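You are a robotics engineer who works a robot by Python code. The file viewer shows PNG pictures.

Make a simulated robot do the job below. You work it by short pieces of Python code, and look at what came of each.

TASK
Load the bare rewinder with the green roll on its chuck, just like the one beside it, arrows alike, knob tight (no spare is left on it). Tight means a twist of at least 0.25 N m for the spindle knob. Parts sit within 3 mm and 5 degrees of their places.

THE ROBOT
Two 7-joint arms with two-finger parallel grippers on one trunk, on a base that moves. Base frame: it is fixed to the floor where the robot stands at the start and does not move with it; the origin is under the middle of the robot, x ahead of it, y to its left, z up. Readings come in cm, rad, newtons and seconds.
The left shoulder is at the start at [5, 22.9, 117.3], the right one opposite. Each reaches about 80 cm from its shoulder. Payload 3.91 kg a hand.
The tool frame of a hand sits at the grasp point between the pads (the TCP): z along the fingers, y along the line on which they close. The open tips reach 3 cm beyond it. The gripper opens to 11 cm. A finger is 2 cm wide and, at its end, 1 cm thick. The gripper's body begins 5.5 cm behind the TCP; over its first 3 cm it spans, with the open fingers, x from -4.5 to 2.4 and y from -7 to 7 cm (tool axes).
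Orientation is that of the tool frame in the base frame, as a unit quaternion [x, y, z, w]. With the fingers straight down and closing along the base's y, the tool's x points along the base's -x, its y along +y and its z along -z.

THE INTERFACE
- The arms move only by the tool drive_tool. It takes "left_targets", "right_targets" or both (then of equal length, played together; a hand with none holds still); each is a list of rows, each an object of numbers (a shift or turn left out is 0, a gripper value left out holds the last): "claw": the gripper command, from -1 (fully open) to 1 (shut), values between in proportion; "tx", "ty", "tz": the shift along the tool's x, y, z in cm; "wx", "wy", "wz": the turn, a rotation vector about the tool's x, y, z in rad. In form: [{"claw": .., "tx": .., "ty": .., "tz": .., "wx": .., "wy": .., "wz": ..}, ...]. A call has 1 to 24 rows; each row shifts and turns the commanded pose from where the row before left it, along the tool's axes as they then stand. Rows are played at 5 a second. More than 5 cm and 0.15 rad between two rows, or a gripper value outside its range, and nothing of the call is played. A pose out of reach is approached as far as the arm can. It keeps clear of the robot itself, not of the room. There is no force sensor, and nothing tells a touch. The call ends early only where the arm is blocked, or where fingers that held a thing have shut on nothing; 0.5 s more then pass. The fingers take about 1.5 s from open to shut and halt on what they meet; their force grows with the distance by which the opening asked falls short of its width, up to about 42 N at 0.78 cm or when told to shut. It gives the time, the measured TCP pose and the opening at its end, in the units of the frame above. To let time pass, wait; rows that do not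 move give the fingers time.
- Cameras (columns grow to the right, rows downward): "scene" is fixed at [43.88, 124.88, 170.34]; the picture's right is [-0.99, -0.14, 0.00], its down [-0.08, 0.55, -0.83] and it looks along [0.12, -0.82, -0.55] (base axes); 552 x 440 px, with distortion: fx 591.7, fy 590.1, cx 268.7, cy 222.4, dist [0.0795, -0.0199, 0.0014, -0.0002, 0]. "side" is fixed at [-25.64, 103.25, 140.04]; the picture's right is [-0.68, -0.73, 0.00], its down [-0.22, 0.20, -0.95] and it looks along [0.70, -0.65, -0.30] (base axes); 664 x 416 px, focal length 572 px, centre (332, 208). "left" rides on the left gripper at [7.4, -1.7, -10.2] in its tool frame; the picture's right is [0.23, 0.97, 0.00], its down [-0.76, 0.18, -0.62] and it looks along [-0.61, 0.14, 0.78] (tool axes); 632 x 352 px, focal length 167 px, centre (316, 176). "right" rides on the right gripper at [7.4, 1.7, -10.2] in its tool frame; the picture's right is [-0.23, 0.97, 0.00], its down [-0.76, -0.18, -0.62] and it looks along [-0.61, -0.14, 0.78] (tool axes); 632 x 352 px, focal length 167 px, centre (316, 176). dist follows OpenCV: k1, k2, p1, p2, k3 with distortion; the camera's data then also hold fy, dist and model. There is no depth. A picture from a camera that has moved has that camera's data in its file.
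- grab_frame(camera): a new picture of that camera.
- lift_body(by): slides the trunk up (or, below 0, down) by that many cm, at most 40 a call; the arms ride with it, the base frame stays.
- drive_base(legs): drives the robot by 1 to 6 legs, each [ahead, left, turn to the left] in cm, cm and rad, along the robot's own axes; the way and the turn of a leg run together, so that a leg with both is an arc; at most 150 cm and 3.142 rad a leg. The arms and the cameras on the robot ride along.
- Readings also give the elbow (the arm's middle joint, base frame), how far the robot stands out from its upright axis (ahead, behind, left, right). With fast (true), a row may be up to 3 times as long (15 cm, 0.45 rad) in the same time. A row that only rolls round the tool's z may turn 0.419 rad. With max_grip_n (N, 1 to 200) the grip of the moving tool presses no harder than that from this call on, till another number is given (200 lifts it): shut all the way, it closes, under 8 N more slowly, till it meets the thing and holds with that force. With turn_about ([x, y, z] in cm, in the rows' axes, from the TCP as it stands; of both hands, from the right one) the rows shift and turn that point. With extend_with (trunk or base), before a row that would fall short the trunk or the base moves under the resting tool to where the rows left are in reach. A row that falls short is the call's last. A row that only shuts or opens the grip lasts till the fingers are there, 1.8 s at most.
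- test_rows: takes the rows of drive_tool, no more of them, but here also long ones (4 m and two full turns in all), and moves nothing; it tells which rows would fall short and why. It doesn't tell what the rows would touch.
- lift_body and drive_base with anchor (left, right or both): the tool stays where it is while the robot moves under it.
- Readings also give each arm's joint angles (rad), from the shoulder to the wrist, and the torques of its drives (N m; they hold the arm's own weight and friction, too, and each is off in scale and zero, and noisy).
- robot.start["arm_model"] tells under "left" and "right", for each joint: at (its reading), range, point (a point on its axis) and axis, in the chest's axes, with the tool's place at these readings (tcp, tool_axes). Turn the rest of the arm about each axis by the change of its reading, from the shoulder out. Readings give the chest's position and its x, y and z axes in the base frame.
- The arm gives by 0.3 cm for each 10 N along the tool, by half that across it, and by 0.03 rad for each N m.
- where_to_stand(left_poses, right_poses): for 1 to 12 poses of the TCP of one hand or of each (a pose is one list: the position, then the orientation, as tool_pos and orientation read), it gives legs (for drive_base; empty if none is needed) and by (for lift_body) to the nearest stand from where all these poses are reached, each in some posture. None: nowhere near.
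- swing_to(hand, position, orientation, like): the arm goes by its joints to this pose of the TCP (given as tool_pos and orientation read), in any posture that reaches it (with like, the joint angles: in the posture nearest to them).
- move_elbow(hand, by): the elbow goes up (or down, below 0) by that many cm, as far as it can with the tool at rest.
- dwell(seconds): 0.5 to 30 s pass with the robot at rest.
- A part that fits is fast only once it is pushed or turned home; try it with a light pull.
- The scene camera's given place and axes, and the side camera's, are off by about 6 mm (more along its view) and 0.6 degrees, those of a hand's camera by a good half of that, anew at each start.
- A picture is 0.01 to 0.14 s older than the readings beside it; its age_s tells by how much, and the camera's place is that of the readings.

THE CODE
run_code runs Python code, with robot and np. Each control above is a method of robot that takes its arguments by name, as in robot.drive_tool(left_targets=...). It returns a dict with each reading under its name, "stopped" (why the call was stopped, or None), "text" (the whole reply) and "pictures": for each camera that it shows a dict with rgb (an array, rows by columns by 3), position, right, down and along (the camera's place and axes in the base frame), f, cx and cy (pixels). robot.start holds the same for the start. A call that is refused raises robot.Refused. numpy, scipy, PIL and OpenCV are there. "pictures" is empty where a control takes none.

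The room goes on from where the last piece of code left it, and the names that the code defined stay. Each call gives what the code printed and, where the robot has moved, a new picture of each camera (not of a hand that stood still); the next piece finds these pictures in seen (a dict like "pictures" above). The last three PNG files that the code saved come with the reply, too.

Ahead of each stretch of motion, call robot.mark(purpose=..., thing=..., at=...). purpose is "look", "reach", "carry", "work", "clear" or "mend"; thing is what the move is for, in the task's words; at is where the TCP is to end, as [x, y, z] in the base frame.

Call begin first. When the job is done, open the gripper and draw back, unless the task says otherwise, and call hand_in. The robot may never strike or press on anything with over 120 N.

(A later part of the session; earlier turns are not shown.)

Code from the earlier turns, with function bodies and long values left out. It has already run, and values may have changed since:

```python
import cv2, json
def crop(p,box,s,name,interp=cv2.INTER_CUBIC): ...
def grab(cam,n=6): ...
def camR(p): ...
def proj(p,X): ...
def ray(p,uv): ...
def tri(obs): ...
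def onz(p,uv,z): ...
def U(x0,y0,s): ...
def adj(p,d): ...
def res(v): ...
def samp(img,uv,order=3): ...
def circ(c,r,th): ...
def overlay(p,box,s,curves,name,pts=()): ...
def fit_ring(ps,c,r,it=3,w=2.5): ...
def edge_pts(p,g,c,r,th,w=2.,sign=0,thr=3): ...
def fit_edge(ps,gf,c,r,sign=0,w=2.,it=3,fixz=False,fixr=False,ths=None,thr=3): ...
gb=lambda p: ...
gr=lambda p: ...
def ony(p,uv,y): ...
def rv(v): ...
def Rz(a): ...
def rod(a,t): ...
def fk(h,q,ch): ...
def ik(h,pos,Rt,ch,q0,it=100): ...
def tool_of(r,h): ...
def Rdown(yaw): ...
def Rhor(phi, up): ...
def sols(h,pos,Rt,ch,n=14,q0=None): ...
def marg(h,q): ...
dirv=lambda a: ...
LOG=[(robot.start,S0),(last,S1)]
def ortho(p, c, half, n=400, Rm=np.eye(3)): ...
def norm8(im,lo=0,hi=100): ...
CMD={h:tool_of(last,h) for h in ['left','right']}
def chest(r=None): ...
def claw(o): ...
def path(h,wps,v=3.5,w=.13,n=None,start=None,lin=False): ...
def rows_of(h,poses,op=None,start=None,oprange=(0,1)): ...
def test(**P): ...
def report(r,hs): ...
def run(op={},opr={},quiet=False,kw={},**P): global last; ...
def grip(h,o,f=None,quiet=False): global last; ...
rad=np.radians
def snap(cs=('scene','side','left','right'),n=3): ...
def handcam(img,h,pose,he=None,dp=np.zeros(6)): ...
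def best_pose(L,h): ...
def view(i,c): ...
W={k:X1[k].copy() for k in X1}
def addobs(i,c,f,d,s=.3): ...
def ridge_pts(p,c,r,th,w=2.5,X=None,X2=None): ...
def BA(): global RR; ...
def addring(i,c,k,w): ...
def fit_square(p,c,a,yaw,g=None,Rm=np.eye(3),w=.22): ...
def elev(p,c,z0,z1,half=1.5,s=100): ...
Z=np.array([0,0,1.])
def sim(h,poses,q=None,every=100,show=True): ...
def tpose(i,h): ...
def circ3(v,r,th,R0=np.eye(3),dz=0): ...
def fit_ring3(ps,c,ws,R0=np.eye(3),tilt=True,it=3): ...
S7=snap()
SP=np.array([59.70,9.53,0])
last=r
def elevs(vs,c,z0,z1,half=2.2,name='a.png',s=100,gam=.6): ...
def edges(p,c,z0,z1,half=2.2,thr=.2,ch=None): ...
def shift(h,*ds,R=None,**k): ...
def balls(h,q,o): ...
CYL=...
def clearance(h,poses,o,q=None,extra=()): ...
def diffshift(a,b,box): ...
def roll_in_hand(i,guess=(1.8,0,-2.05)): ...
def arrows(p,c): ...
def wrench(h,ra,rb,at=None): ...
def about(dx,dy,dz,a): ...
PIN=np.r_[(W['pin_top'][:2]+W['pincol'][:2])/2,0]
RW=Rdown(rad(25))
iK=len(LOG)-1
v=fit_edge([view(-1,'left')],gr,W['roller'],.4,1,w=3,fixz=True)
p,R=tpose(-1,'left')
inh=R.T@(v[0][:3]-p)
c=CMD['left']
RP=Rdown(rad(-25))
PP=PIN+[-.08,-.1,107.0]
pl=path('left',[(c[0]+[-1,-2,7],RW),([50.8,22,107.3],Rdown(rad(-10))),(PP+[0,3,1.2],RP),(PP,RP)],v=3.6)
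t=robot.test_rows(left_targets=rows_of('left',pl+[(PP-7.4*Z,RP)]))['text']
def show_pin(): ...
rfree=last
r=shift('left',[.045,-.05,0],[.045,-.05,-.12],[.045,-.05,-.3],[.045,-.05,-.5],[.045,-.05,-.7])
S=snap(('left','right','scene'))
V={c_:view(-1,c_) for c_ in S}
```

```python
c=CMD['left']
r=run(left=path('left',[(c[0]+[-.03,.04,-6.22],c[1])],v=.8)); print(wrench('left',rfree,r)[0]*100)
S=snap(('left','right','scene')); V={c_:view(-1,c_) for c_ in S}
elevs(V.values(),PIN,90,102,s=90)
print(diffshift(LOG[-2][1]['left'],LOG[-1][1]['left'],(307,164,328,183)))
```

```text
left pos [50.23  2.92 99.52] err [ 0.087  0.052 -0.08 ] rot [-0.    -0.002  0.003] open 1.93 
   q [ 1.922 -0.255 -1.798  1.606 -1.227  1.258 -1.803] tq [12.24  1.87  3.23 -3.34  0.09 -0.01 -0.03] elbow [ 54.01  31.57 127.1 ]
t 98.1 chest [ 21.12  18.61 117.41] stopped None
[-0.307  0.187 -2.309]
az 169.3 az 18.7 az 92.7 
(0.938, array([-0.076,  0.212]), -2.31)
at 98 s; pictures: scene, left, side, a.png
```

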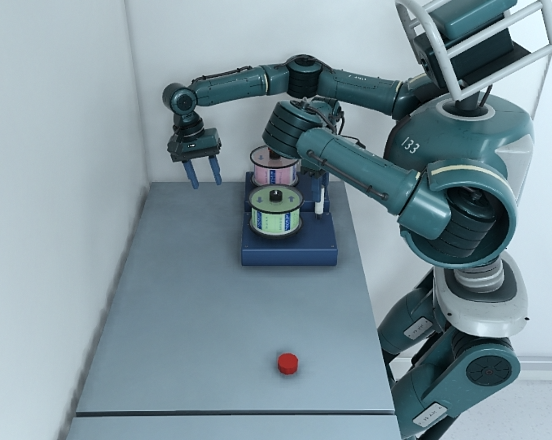

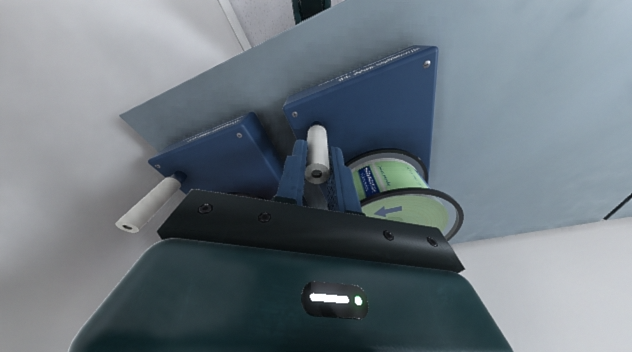

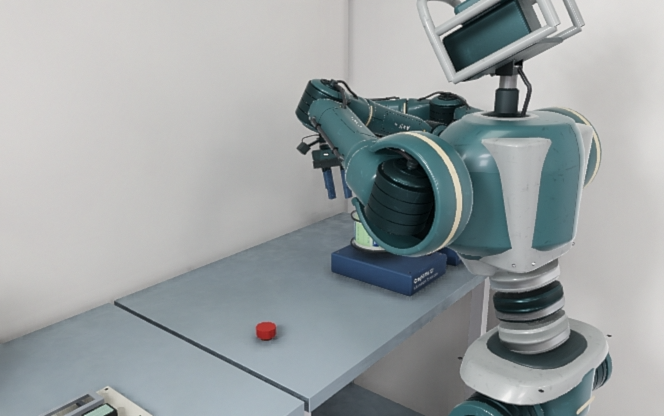

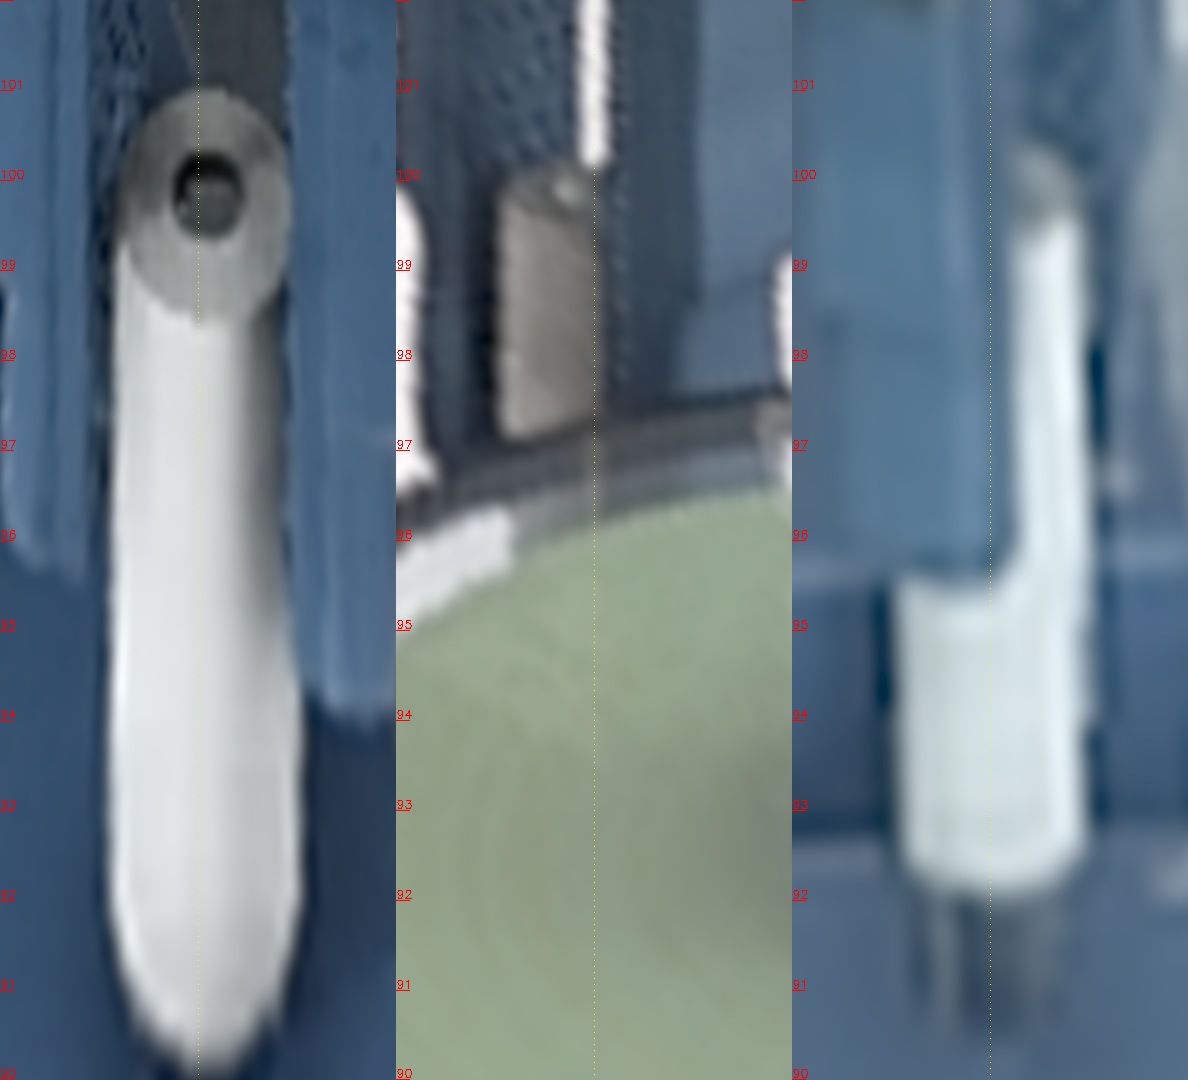

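```python
pk=view(iK,'left'); rg=lambda p:p['avg'][...,0]-p['avg'][...,1]
v=fit_edge([pk],rg,W['knob'],1.9,-1,w=4,fixz=True); print(v); KN=v[0][:3]
def lobes(p,c,T=np.linspace(0,2*np.pi,240,endpoint=False)):
    q,n,th=edge_pts(p,gr(p)*0+rg(p),c,1.9,T,4,-1); X=np.array([onz(p,u,c[2]) for u in q])-c; rr=np.hypot(X[:,0],X[:,1]); an=np.arctan2(X[:,1],X[:,0])
    return [(m,round(float(abs(((rr-rr.mean())*np.exp(1j*m*an)).mean())*2),3),round(float(np.degrees(np.angle(((rr-rr.mean())*np.exp(1j*m*an)).mean()))/m),1)) for m in (10,11,12,13)]
print(lobes(pk,KN))
CYL['pin']=(PIN+99.8*Z,1)
qk,e=ik('left',SP+105*Z,Rdown(rad(245)),chest(),[2,-.02,-1.8,1.53,-1.12,1.36,2.6]); print(qk,e)
sweep=[(SP+105*Z,Rdown(rad(a))) for a in np.arange(245,-70,-15)]
clearance('left',sweep,3.8,qk)
R_=Rdown(rad(-105))@rv([rad(10),0,0]); PARK2=(np.array([84,-1,122.])+19*R_[:,2],R_)
pr=path('right',[PARK2]); qr=sim('right',pr); clearance('right',pr,4.6)
sv=last['right_joint angles']; last['right_joint angles']=qr; clearance('left',sweep,3.8,qk); last['right_joint angles']=sv
pc=handcam(S7['right'],'right',PARK2); print(PARK2[0],proj(pc,SP+101*Z),proj(pc,SP+105*Z),proj(pc,SP+93*Z))
```

```text
(array([52.256, 47.847, 88.312,  1.873]), 0.342, 72)
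[(10, 0.042, 15.2), (11, 0.003, -9.9), (12, 0.002, -1.0), (13, 0.003, 10.5)]
[ 1.991 -0.022 -1.815  1.535 -1.131  1.355  2.597] 0.0003648368252650415
{'other': (1.0, 9, 29), 'spindle': (1.1, 20, 4), 'stack': (2.0, 1, 0), 'rollS': (1.0, 20, 4)}
3 [ 80.8  -0.1 103.3] [ 1.72  0.29 -1.78  0.74  1.9  -1.71  2.27] elb [ 55.9 -11.6 121.6] wr [ 84.  -1. 122.]
  margins [1.24 0.66 0.79 0.7  0.96 0.28 0.74] bad 0
{'other': (2.5, 0, 42)}
{'other': (4.5, 10, 29), 'spindle': (1.1, 20, 4), 'stack': (2.0, 1, 0), 'rollS': (1.0, 20, 4)}
[ 80.813  -0.146 103.289] [112.076 146.083] [ 64.852 168.535] [171.611 117.779]
at 98 s; pictures: none, as the robot has not moved
```

```python
c=CMD['left']; RK=Rdown(rad(123.2)); PK=np.r_[KN[:2]+[-.05,-.1],92.6]
pl=[(c[0]+2*Z,c[1]),(c[0]+4.2*Z,c[1])]+path('left',[([49.8,12,104.6],Rdown(rad(-5))),([51.8,40,99],Rdown(rad(95))),(PK,RK)],start=(c[0]+4.2*Z,c[1]),v=3.8,w=.14)
pr=path('right',[PARK2],n=len(pl))
print(len(pl)); sim('left',pl); clearance('left',pl,5); t=robot.test_rows(left_targets=rows_of('left',pl),right_targets=rows_of('right',pr))['text']; print(t)
```

```text
22
21 [52.2 47.7 92.6] [ 2.23  1.26 -2.54  2.35 -1.67  1.2   0.03] elb [ 36.   70.5 122.6] wr [ 52.2  47.8 111.6]
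  margins [0.63 0.15 0.03 0.1  1.19 0.67 1.17] bad 0
{'table': (3.4, 21, 0), 'other': (1.9, 0, 32), 'knob': (1.3, 21, 0), 'stack': (1.4, 0, 4), 'pin': (0.8, 0, 4)}
every row is in reach
at 98 s; pictures: scene, side
```

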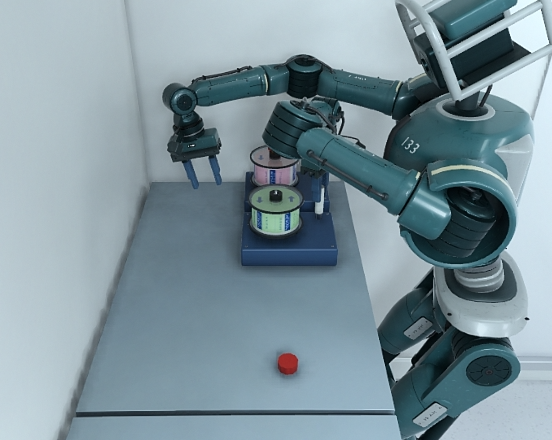

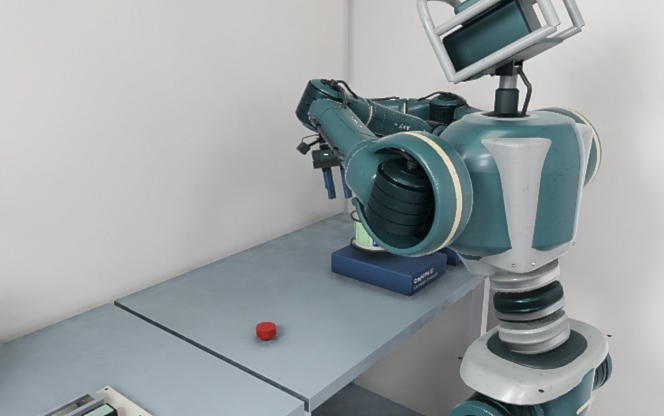

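```python
robot.mark(purpose="clear",thing="white guide roller",at=(c[0]+4.2*Z).tolist())
r=grip('left',3.6,quiet=True)
robot.mark(purpose="reach",thing="spindle knob",at=[PK[0],PK[1],89.7])
r=run(left=pl,right=pr,op={'left':5.6},opr={'left':(.3,.8)})
S=snap(); V={c_:view(-1,c_) for c_ in S}
crop(S['left'],(230,70,400,210),7,'a.png',cv2.INTER_LANCZOS4)
v=fit_edge([V['left']],rg,KN,1.873,-1,w=4,fixz=True,fixr=True,ths=[np.linspace(rad(40),rad(230),60)]); p,R=tpose(-1,'left'); inh=R.T@(v[0][:3]-p); print(v,inh)
```

```text
left pos [52.19 47.91 92.55] err [-0.016  0.163 -0.05 ] rot [-0.002  0.001 -0.003] open 5.64 
   q [ 1.913  1.358 -2.162  2.349 -1.7    1.335  0.   ] tq [ 8.65 -2.54  3.4  -0.14  0.15  0.04 -0.02] elbow [ 34.76  71.43 118.81]
right pos [ 80.92  -0.1  103.36] err [0.107 0.046 0.071] rot [0.001 0.005 0.007] open 4.6 
   q [ 1.719  0.283 -1.758  0.716  1.887 -1.724  2.253] tq [20.72  0.74  5.8  -2.54  0.12 -0.18 -0.07] elbow [ 55.97 -11.37 120.87]
t 104.1 chest [ 21.19  18.63 117.15] stopped None
(array([52.293, 47.861, 88.312,  1.873]), 0.278, 60) [ 0.128 -0.059  4.301]
at 104 s; pictures: scene, right, left, side, a.png
```

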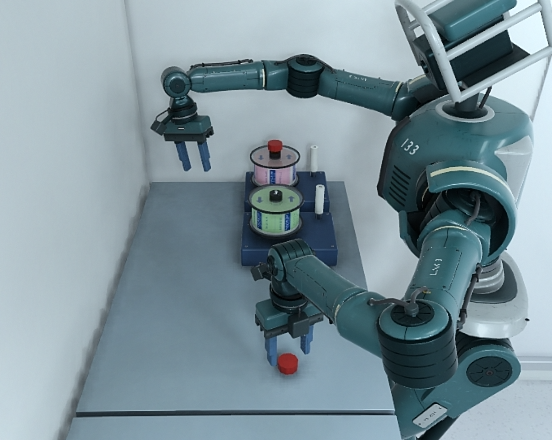

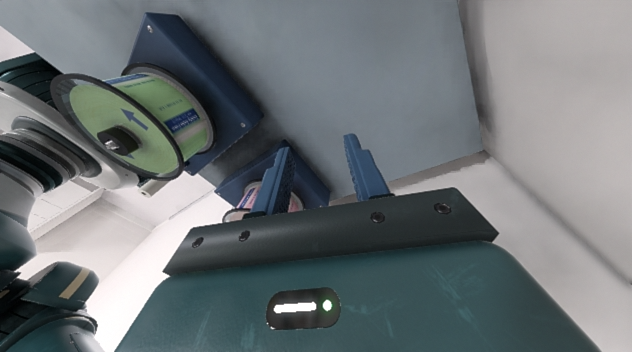

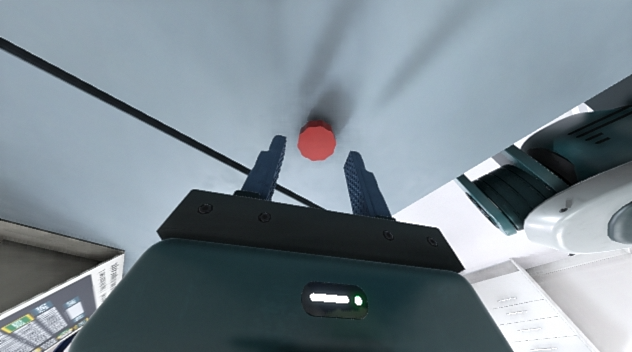

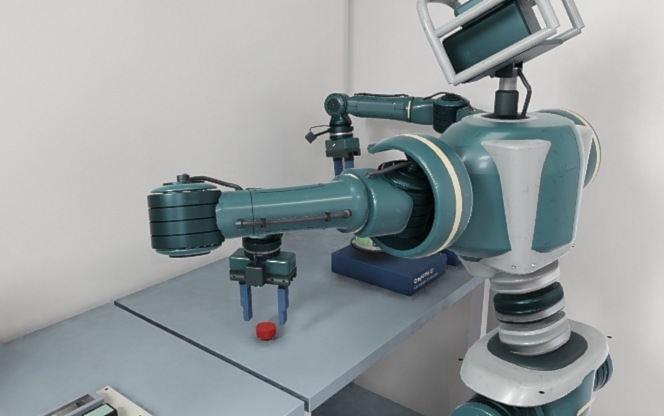

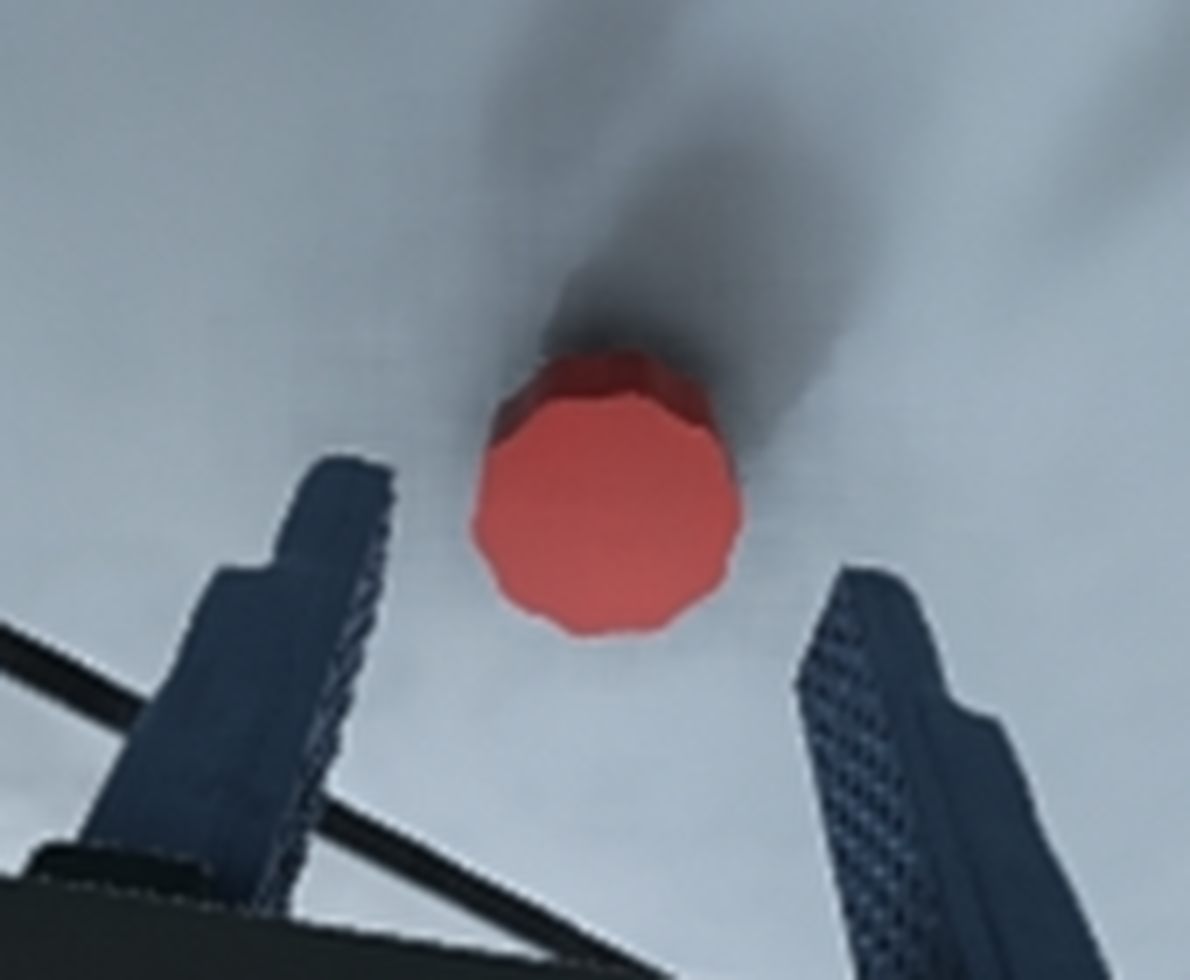

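```python
c=CMD['left']
r=run(left=path('left',[(c[0]+c[1]@[.1,-.04,2.95],c[1])],v=1.2),op={'left':4.7},quiet=True)
r=grip('left',0,20)
S=snap(('left','side'))
def knob_in_hand(i,z=1.3):
    q=handcam(LOG[i][1]['left'],'left',(np.zeros(3),Rdown(0))); g=Rdown(0)@np.array([0,0,z])
    a=fit_edge([q],lambda p:p['avg'][...,0],g,1.873,-1,w=4,fixr=True,fixz=True,ths=[np.linspace(2,4.4,40)])
    b=fit_edge([q],rg,g,1.873,-1,w=4,fixr=True,fixz=True,ths=[np.linspace(-1.2,1.2,40)])
    return Rdown(0).T@a[0][:3],Rdown(0).T@b[0][:3]
kin=knob_in_hand(-1); print(kin); inh=(kin[0]+kin[1])/2
CYL.pop('knob'); c=CMD['left']; RS=Rdown(rad(250)); PS=SP+[.05,-.15,105.95]-RS@(inh*[1,1,0])
pl=path('left',[(c[0]+[.8,-3,8],Rdown(rad(145))),([57,24,105.5],Rdown(rad(210))),(PS+[-.4,3,1.2],Rdown(rad(245))),(PS,RS)],v=3.6,w=.14)
print(len(pl)); sim('left',pl); clearance('left',pl,3.8,extra=[([0,0,2.6],1.1)]); t=robot.test_rows(left_targets=rows_of('left',pl))['text']; print(t)
if t.startswith('every') and 3.4<last['left_opening']<4 and np.abs(inh[:2]).max()<.3:
    robot.mark(purpose="carry",thing="spindle knob, onto the stud",at=(PS-1.2*Z).tolist())
    r=run(left=pl)
    S=snap(('left','right','scene')); V={c_:view(-1,c_) for c_ in S}
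    elevs(V.values(),SP,97,107,half=2.6,s=90)
```

```text
left pos [52.31 47.67 89.68] err [ 0.016 -0.015  0.03 ] rot [-0.001 -0.002 -0.003] open 3.63 
   q [ 1.829  1.319 -2.194  2.32  -1.785  1.251  0.03 ] tq [ 8.49 -1.68  3.24  0.1   0.12 -0.05 -0.05] elbow [ 35.82  71.04 118.01]
t 106.5 chest [ 21.19  18.63 117.15] stopped None
(array([-0.153, -0.019,  1.3  ]), array([-0.141, -0.007,  1.3  ]))
18
17 [ 59.8   9.5 106. ] [ 2.08 -0.04 -1.88  1.52 -1.03  1.31  2.64] elb [ 53.6  38.2 131.7] wr [ 59.8   9.5 125. ]
  margins [0.86 0.36 0.4  0.15 1.12 0.58 0.36] bad 0
{'table': (1.5, 0, 43), 'spindle': (0.7, 17, 43), 'stack': (2.5, 17, 43), 'rollS': (1.2, 17, 43)}
every row is in reach
left pos [ 60.12   9.49 105.94] err [ 0.307 -0.023 -0.01 ] rot [-0.004  0.002 -0.002] open 3.62 
   q [ 2.049 -0.03  -1.854  1.52  -1.061  1.328  2.646] tq [15.49  2.67  3.92 -4.21  0.05 -0.14 -0.03] elbow [ 54.23  38.19 131.11]
t 110.6 chest [ 21.15  18.53 117.34] stopped None
az 80.7 az -7.2 az 97.6
at 111 s; pictures: scene, left, side, a.png
```

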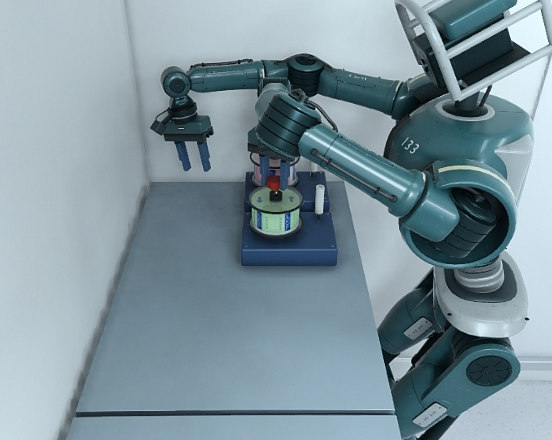

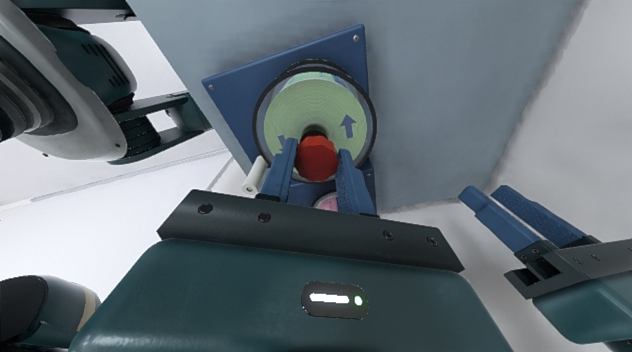

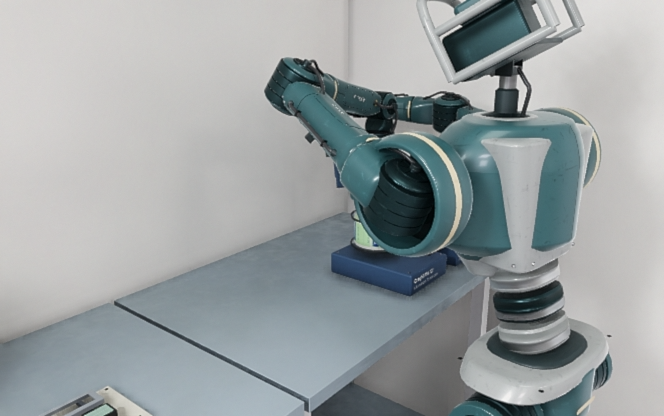

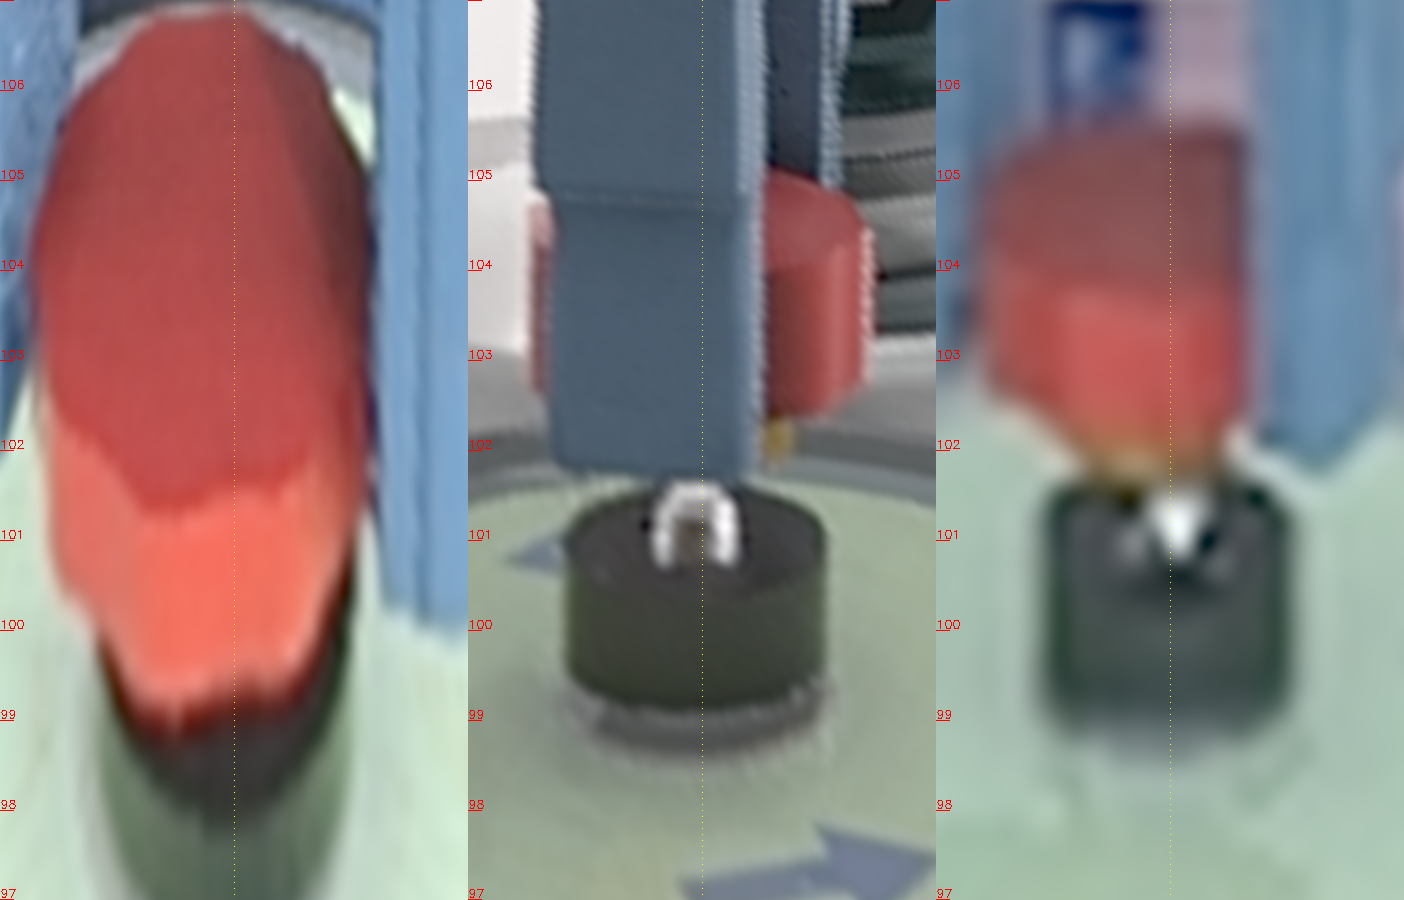

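```python
r=shift('left',[-.09,-.03,-.2],[-.14,-.05,-.38],[-.14,-.05,-.48])
S=snap(('left','right','scene')); V={c_:view(-1,c_) for c_ in S}
elevs(V.values(),SP,97,107,half=2.6,s=90)
```

```text
left pos [ 59.72   9.47 105.47] err [0.047 0.007 0.   ] rot [-0.004  0.002 -0.004] open 3.62 
   q [ 2.046 -0.031 -1.859  1.532 -1.068  1.318  2.655] tq [15.68  2.    3.71 -4.21  0.08 -0.1  -0.01] elbow [ 53.93  38.5  130.97]
t 111.4 chest [ 21.15  18.51 117.34] stopped None
az 83.0 az -7.3 az 97.6
at 111 s; pictures: scene, left, side, a.png
```

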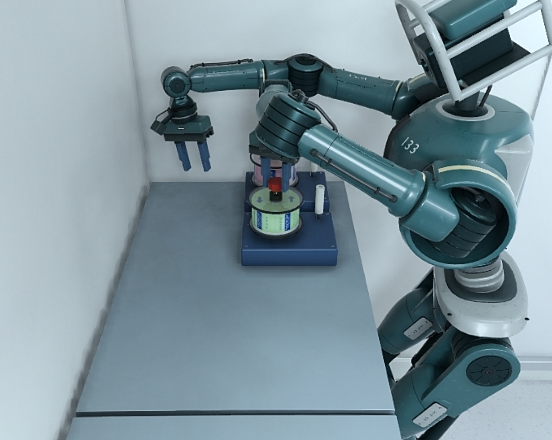

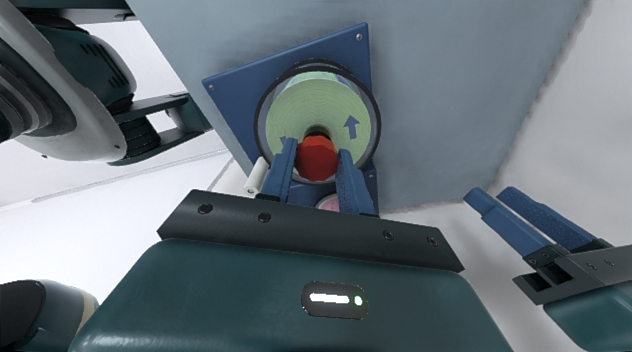

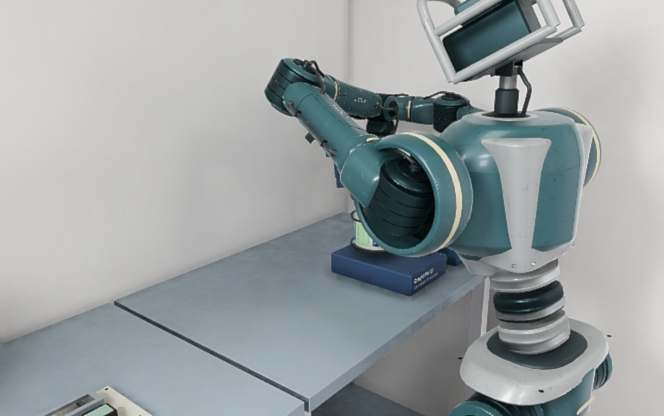

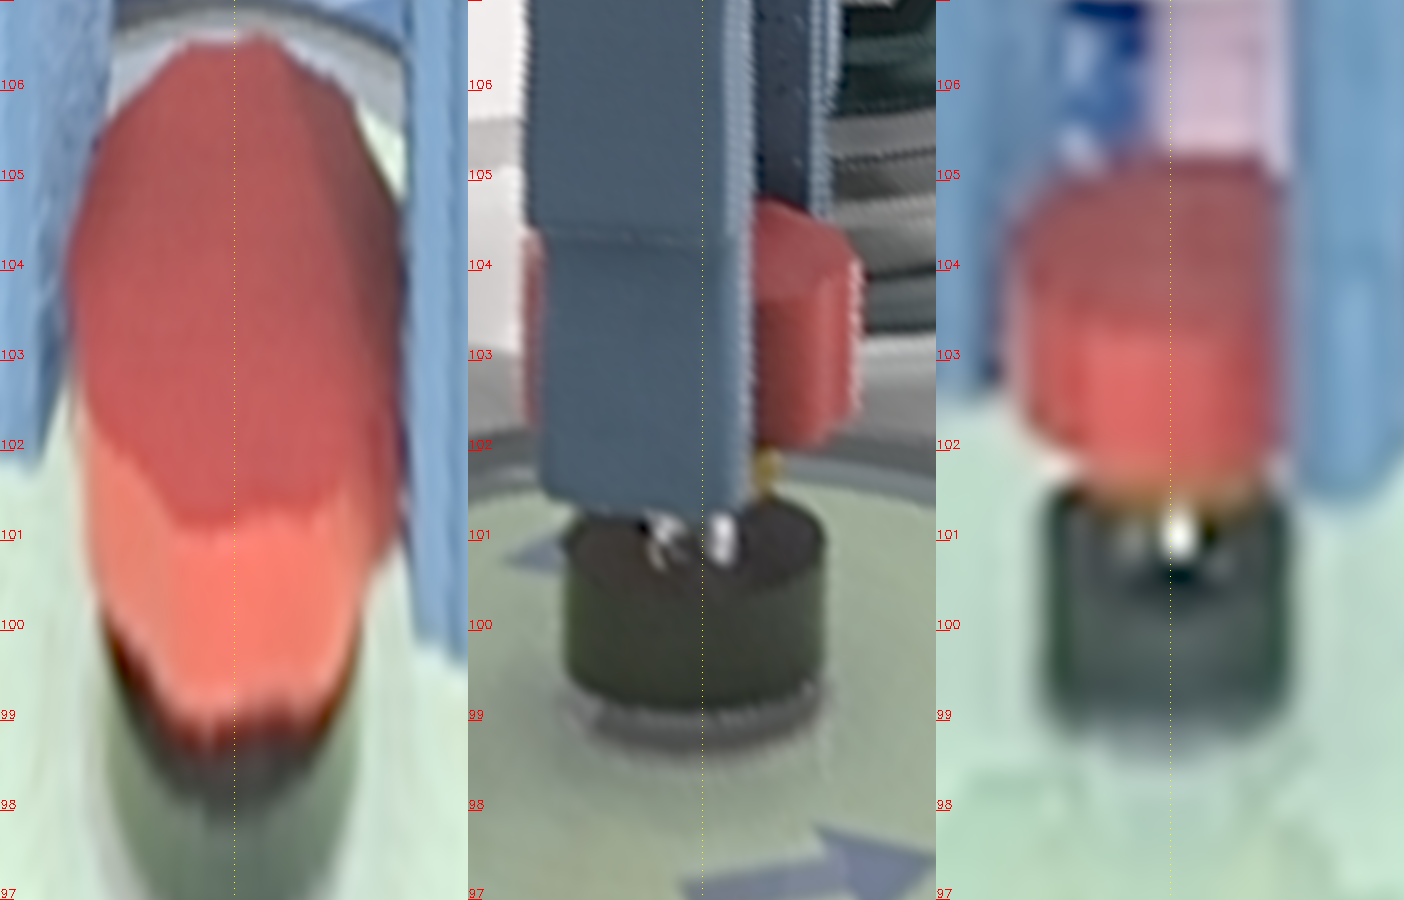

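```python
rfree=last
r=shift('left',[.035,.04,-.05],[.035,.04,-.2],[.035,.04,-.35],[.035,.04,-.5]); print(wrench('left',rfree,r)[0]*100)
S=snap(('left','right','scene')); V={c_:view(-1,c_) for c_ in S}
elevs(V.values(),SP,97,107,half=2.6,s=90); print(knob_in_hand(-1))
```

```text
left pos [ 59.75   9.54 105.17] err [0.042 0.037 0.2  ] rot [-0.004  0.002 -0.004] open 3.62 
   q [ 2.04  -0.03  -1.862  1.534 -1.072  1.312  2.655] tq [12.33  0.7   2.52 -2.22  0.29 -0.56  0.01] elbow [ 54.12  38.67 130.95]
t 112.3 chest [ 21.14  18.52 117.35] stopped None
[-1.046 -2.401 -7.77 ]
az 82.9 az -7.3 az 97.6 
(array([ 0.555, -0.235,  1.3  ]), array([-0.091,  0.01 ,  1.3  ]))
at 112 s; pictures: scene, side, a.png
```

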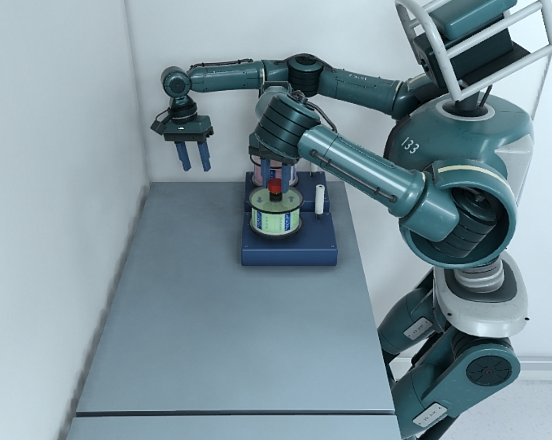

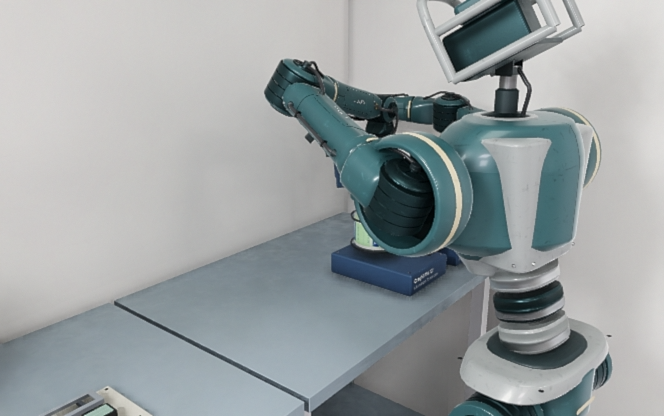

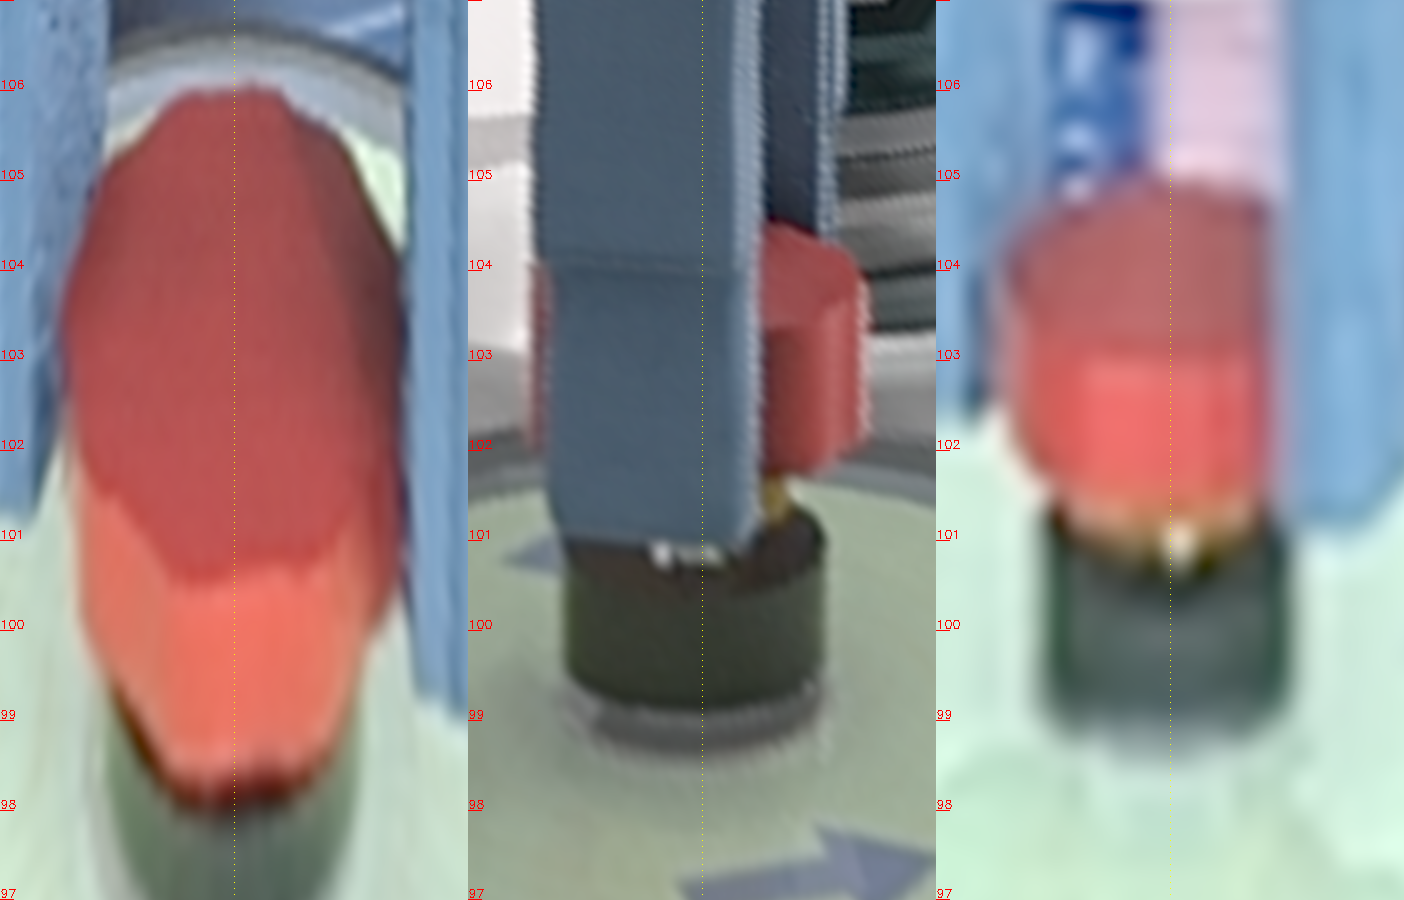

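```python
robot.mark(purpose="work",thing="spindle knob, screwing it on",at=(CMD['left'][0]-.3*Z).tolist())
KIN=np.array([-.12,-.01,0]); c=CMD['left']; AXK=c[0]+c[1]@KIN; YAW=250.; ZK=c[0][2]
def turn(to,dz=0,step=18,**k):
    global YAW,ZK
    n=max(1,int(np.ceil(abs(to-YAW)/step))); w=np.ones(n+1 if n>2 else n)
    if n>2: w[0]=w[-1]=.5
    u=np.cumsum(w)/w.sum(); ps=[]
    for s in u:
        R=Rdown(rad(YAW+(to-YAW)*s)); ps.append((np.r_[AXK[:2],ZK+dz*s]-R@KIN,R))
    r=run(left=ps,**k); YAW=to; ZK+=dz; print('F',wrench('left',rfree,r)[0]*100); return r
try:
    r=turn(160,-.03)
except robot.Refused as e:
    print(e); r=turn(160,-.03,step=8)
S=snap(('left','right','scene')); V={c_:view(-1,c_) for c_ in S}
elevs(V.values(),SP,97,107,half=2.6,s=90)
```

```text
left pos [ 59.86   9.41 105.31] err [0.093 0.066 0.37 ] rot [0.002 0.002 0.005] open 3.62 
   q [ 1.89  -0.007 -1.702  1.522 -1.241  1.463  1.152] tq [12.2   0.45  3.34 -1.73  0.36 -0.34 -0.09] elbow [ 56.07  39.02 126.89]
t 113.9 chest [ 21.14  18.51 117.34] stopped None
F [-2.44 -1.73 -4.88]
az -6.9 az -7.3 az 97.6
at 114 s; pictures: scene, left, side, a.png
```

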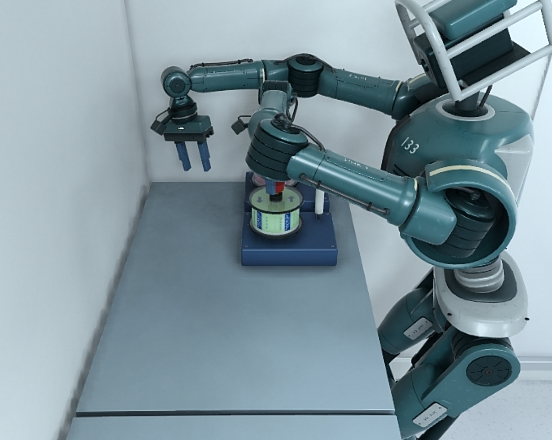

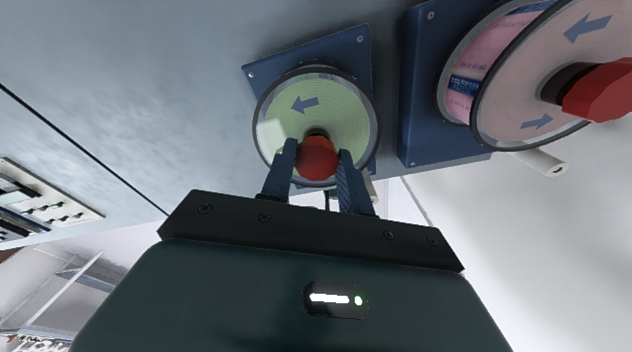

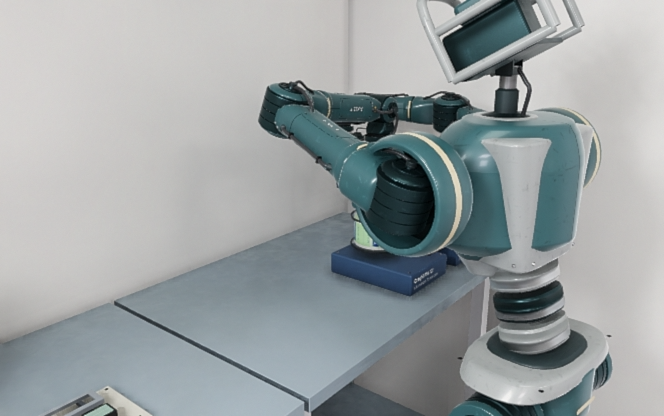

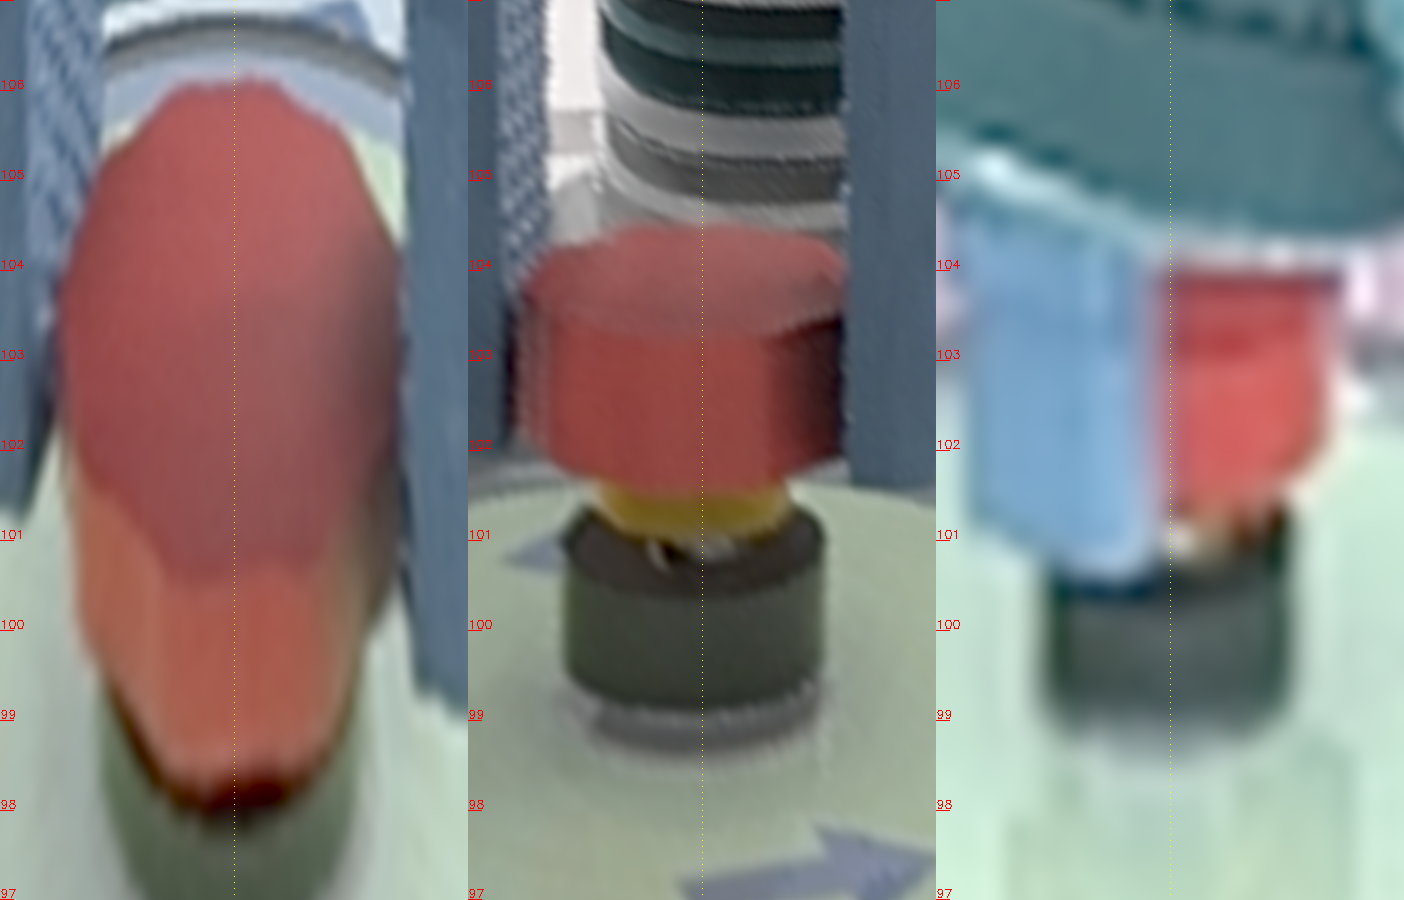

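```python
def kheight(i):
    im,az,a,z=elev(view(i,'right'),SP,98.3,105,.9,200); m=(np.abs(a+.07)<.5)
    red=(im[...,0]-im[...,1])[:,m].mean(1); yel=(im[...,1]-im[...,2])[:,m].mean(1); g=im[:,m].mean((1,2))
    def e(s,lo,hi,sg):
        d=sg*np.gradient(s)*((z>lo)&(z<hi)); d=np.clip(d-.5*d.max(),0,None); return float((d*z).sum()/d.sum())
    ref=e(g,98.9,99.4,1)
    return np.round([e(red,103.6,105,1),e(red,100.6,102,-1),e(yel,100.2,101.3,-1),ref],3)
print(kheight(-1))
r=turn(70,-.03)
if abs(r['left_joint torques'][6])<.2: r=turn(-20,-.03)
S=snap(('left','right','scene')); V={c_:view(-1,c_) for c_ in S}; print(kheight(-1))
elevs(V.values(),SP,97,107,half=2.6,s=90)
```

```text
[104.505 101.508 101.024  99.087]
left pos [ 59.73   9.36 105.15] err [0.123 0.075 0.24 ] rot [ 0.005 -0.004  0.009] open 3.62 
   q [ 1.792 -0.002 -1.597  1.529 -1.351  1.559 -0.379] tq [13.02 -0.54  4.01 -0.82  0.58 -0.84 -0.09] elbow [ 56.46  39.19 124.33]
t 115.5 chest [ 21.16  18.55 117.39] stopped None
F [-3.726 -4.198 -3.621]
left pos [ 59.71   9.55 105.15] err [0.162 0.106 0.27 ] rot [-0.001 -0.008  0.007] open 3.62 
   q [ 1.716  0.007 -1.515  1.541 -1.433  1.628 -1.932] tq [12.22 -0.21  3.25 -1.09  0.62 -0.31 -0.09] elbow [ 57.15  39.56 122.11]
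t 117.0 chest [ 21.13  18.52 117.39] stopped None
F [-4.074 -1.647 -4.208]
[104.448 101.433 100.975  99.071]
az 174.0 az -7.3 az 97.6
at 117 s; pictures: scene, left, side, a.png
```

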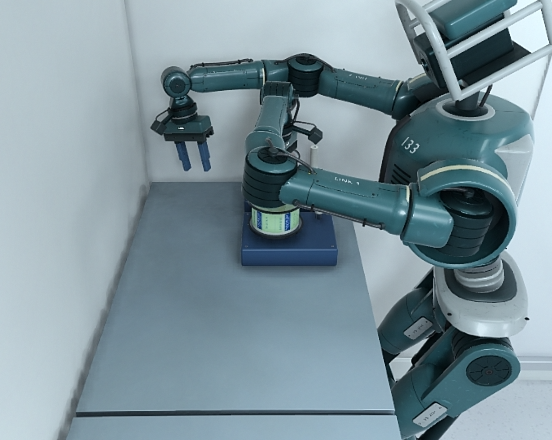

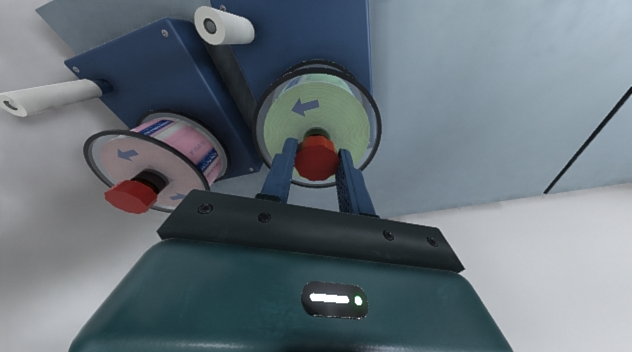

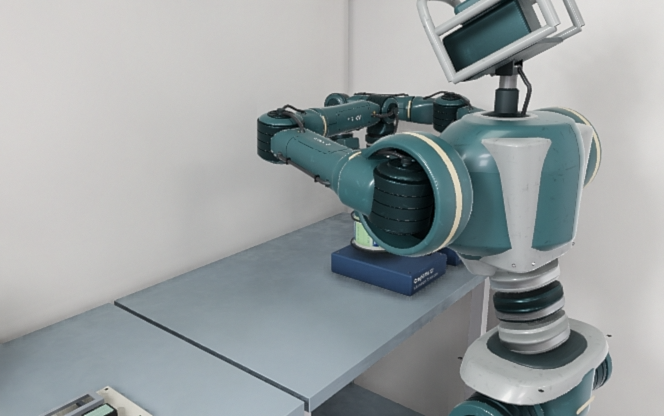

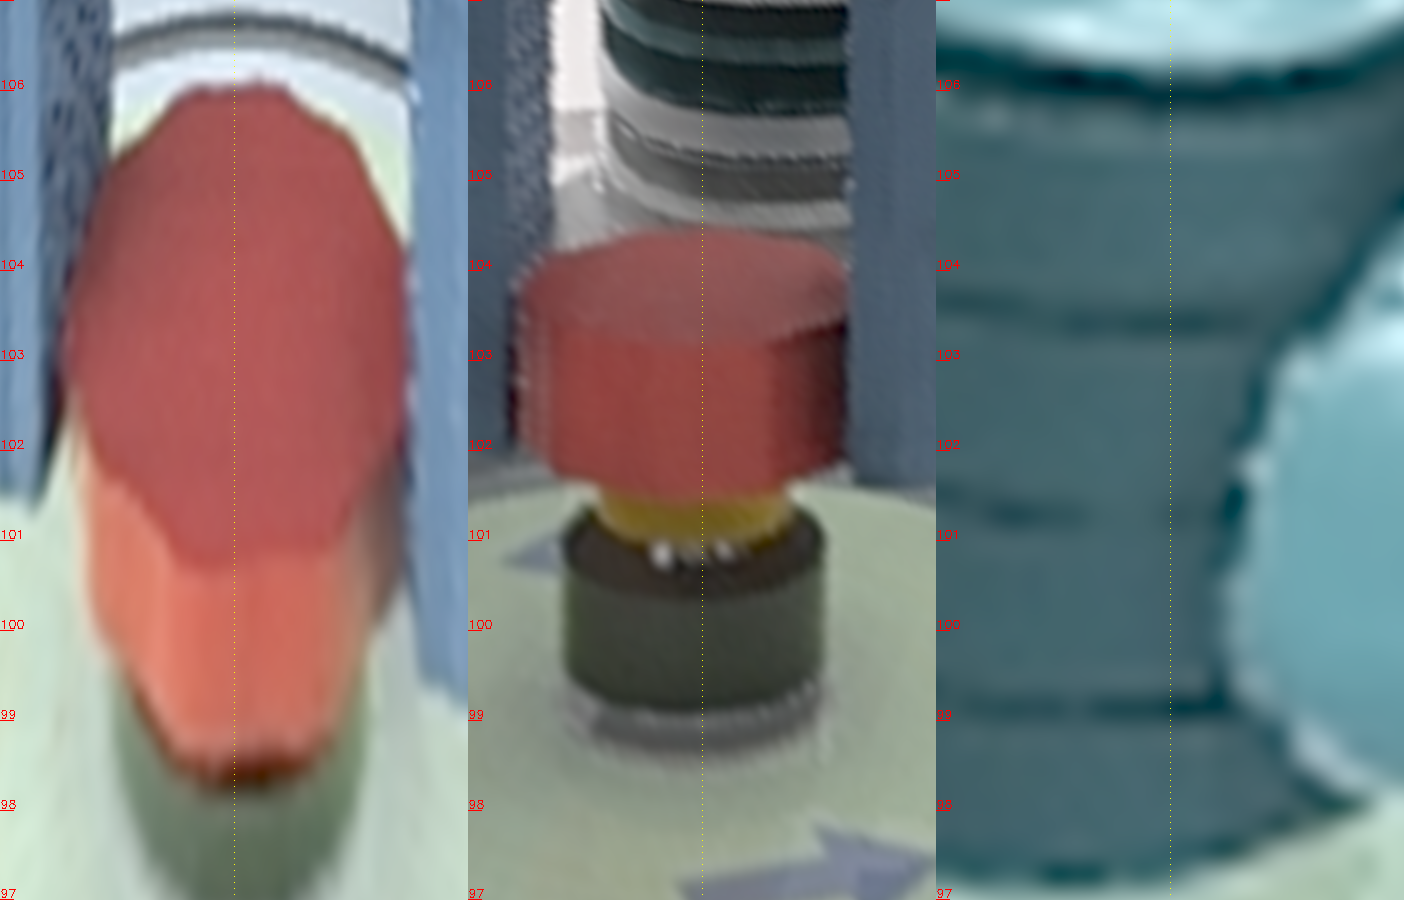

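```python
r=turn(-70,-.01)
S=snap(('right',)); h0=kheight(-1)
r=turn(-70,.45); S=snap(('right','left')); print(h0,kheight(-1))
elevs([view(-2,'right'),view(-1,'right')],SP,98,106,half=2.6,s=90)
```

```text
left pos [ 59.86   9.57 105.05] err [0.234 0.06  0.18 ] rot [-0.001 -0.002  0.008] open 3.62 
   q [ 1.686  0.007 -1.484  1.539 -1.459  1.658 -2.805] tq [13.7  -0.67  3.58 -0.46  0.49 -0.17 -0.1 ] elbow [ 56.96  39.42 121.12]
t 118.1 chest [ 21.15  18.51 117.39] stopped None
F [-4.039 -1.188 -2.322]
left pos [ 59.86   9.57 105.05] err [ 0.234  0.06  -0.27 ] rot [-0.004 -0.002  0.002] open 3.62 
   q [ 1.686  0.007 -1.482  1.541 -1.459  1.66  -2.81 ] tq [17.64  0.26  5.47 -0.71  0.49 -0.12 -0.05] elbow [ 56.96  39.42 121.12]
t 118.5 chest [ 21.12  18.52 117.38] stopped None
F [-3.693 -0.472  5.01 ]
[104.45  101.425 100.908  99.075] [104.39  101.366 100.85   99.023]
az -7.3 az -7.2
at 118 s; pictures: scene, left, side, a.png
```

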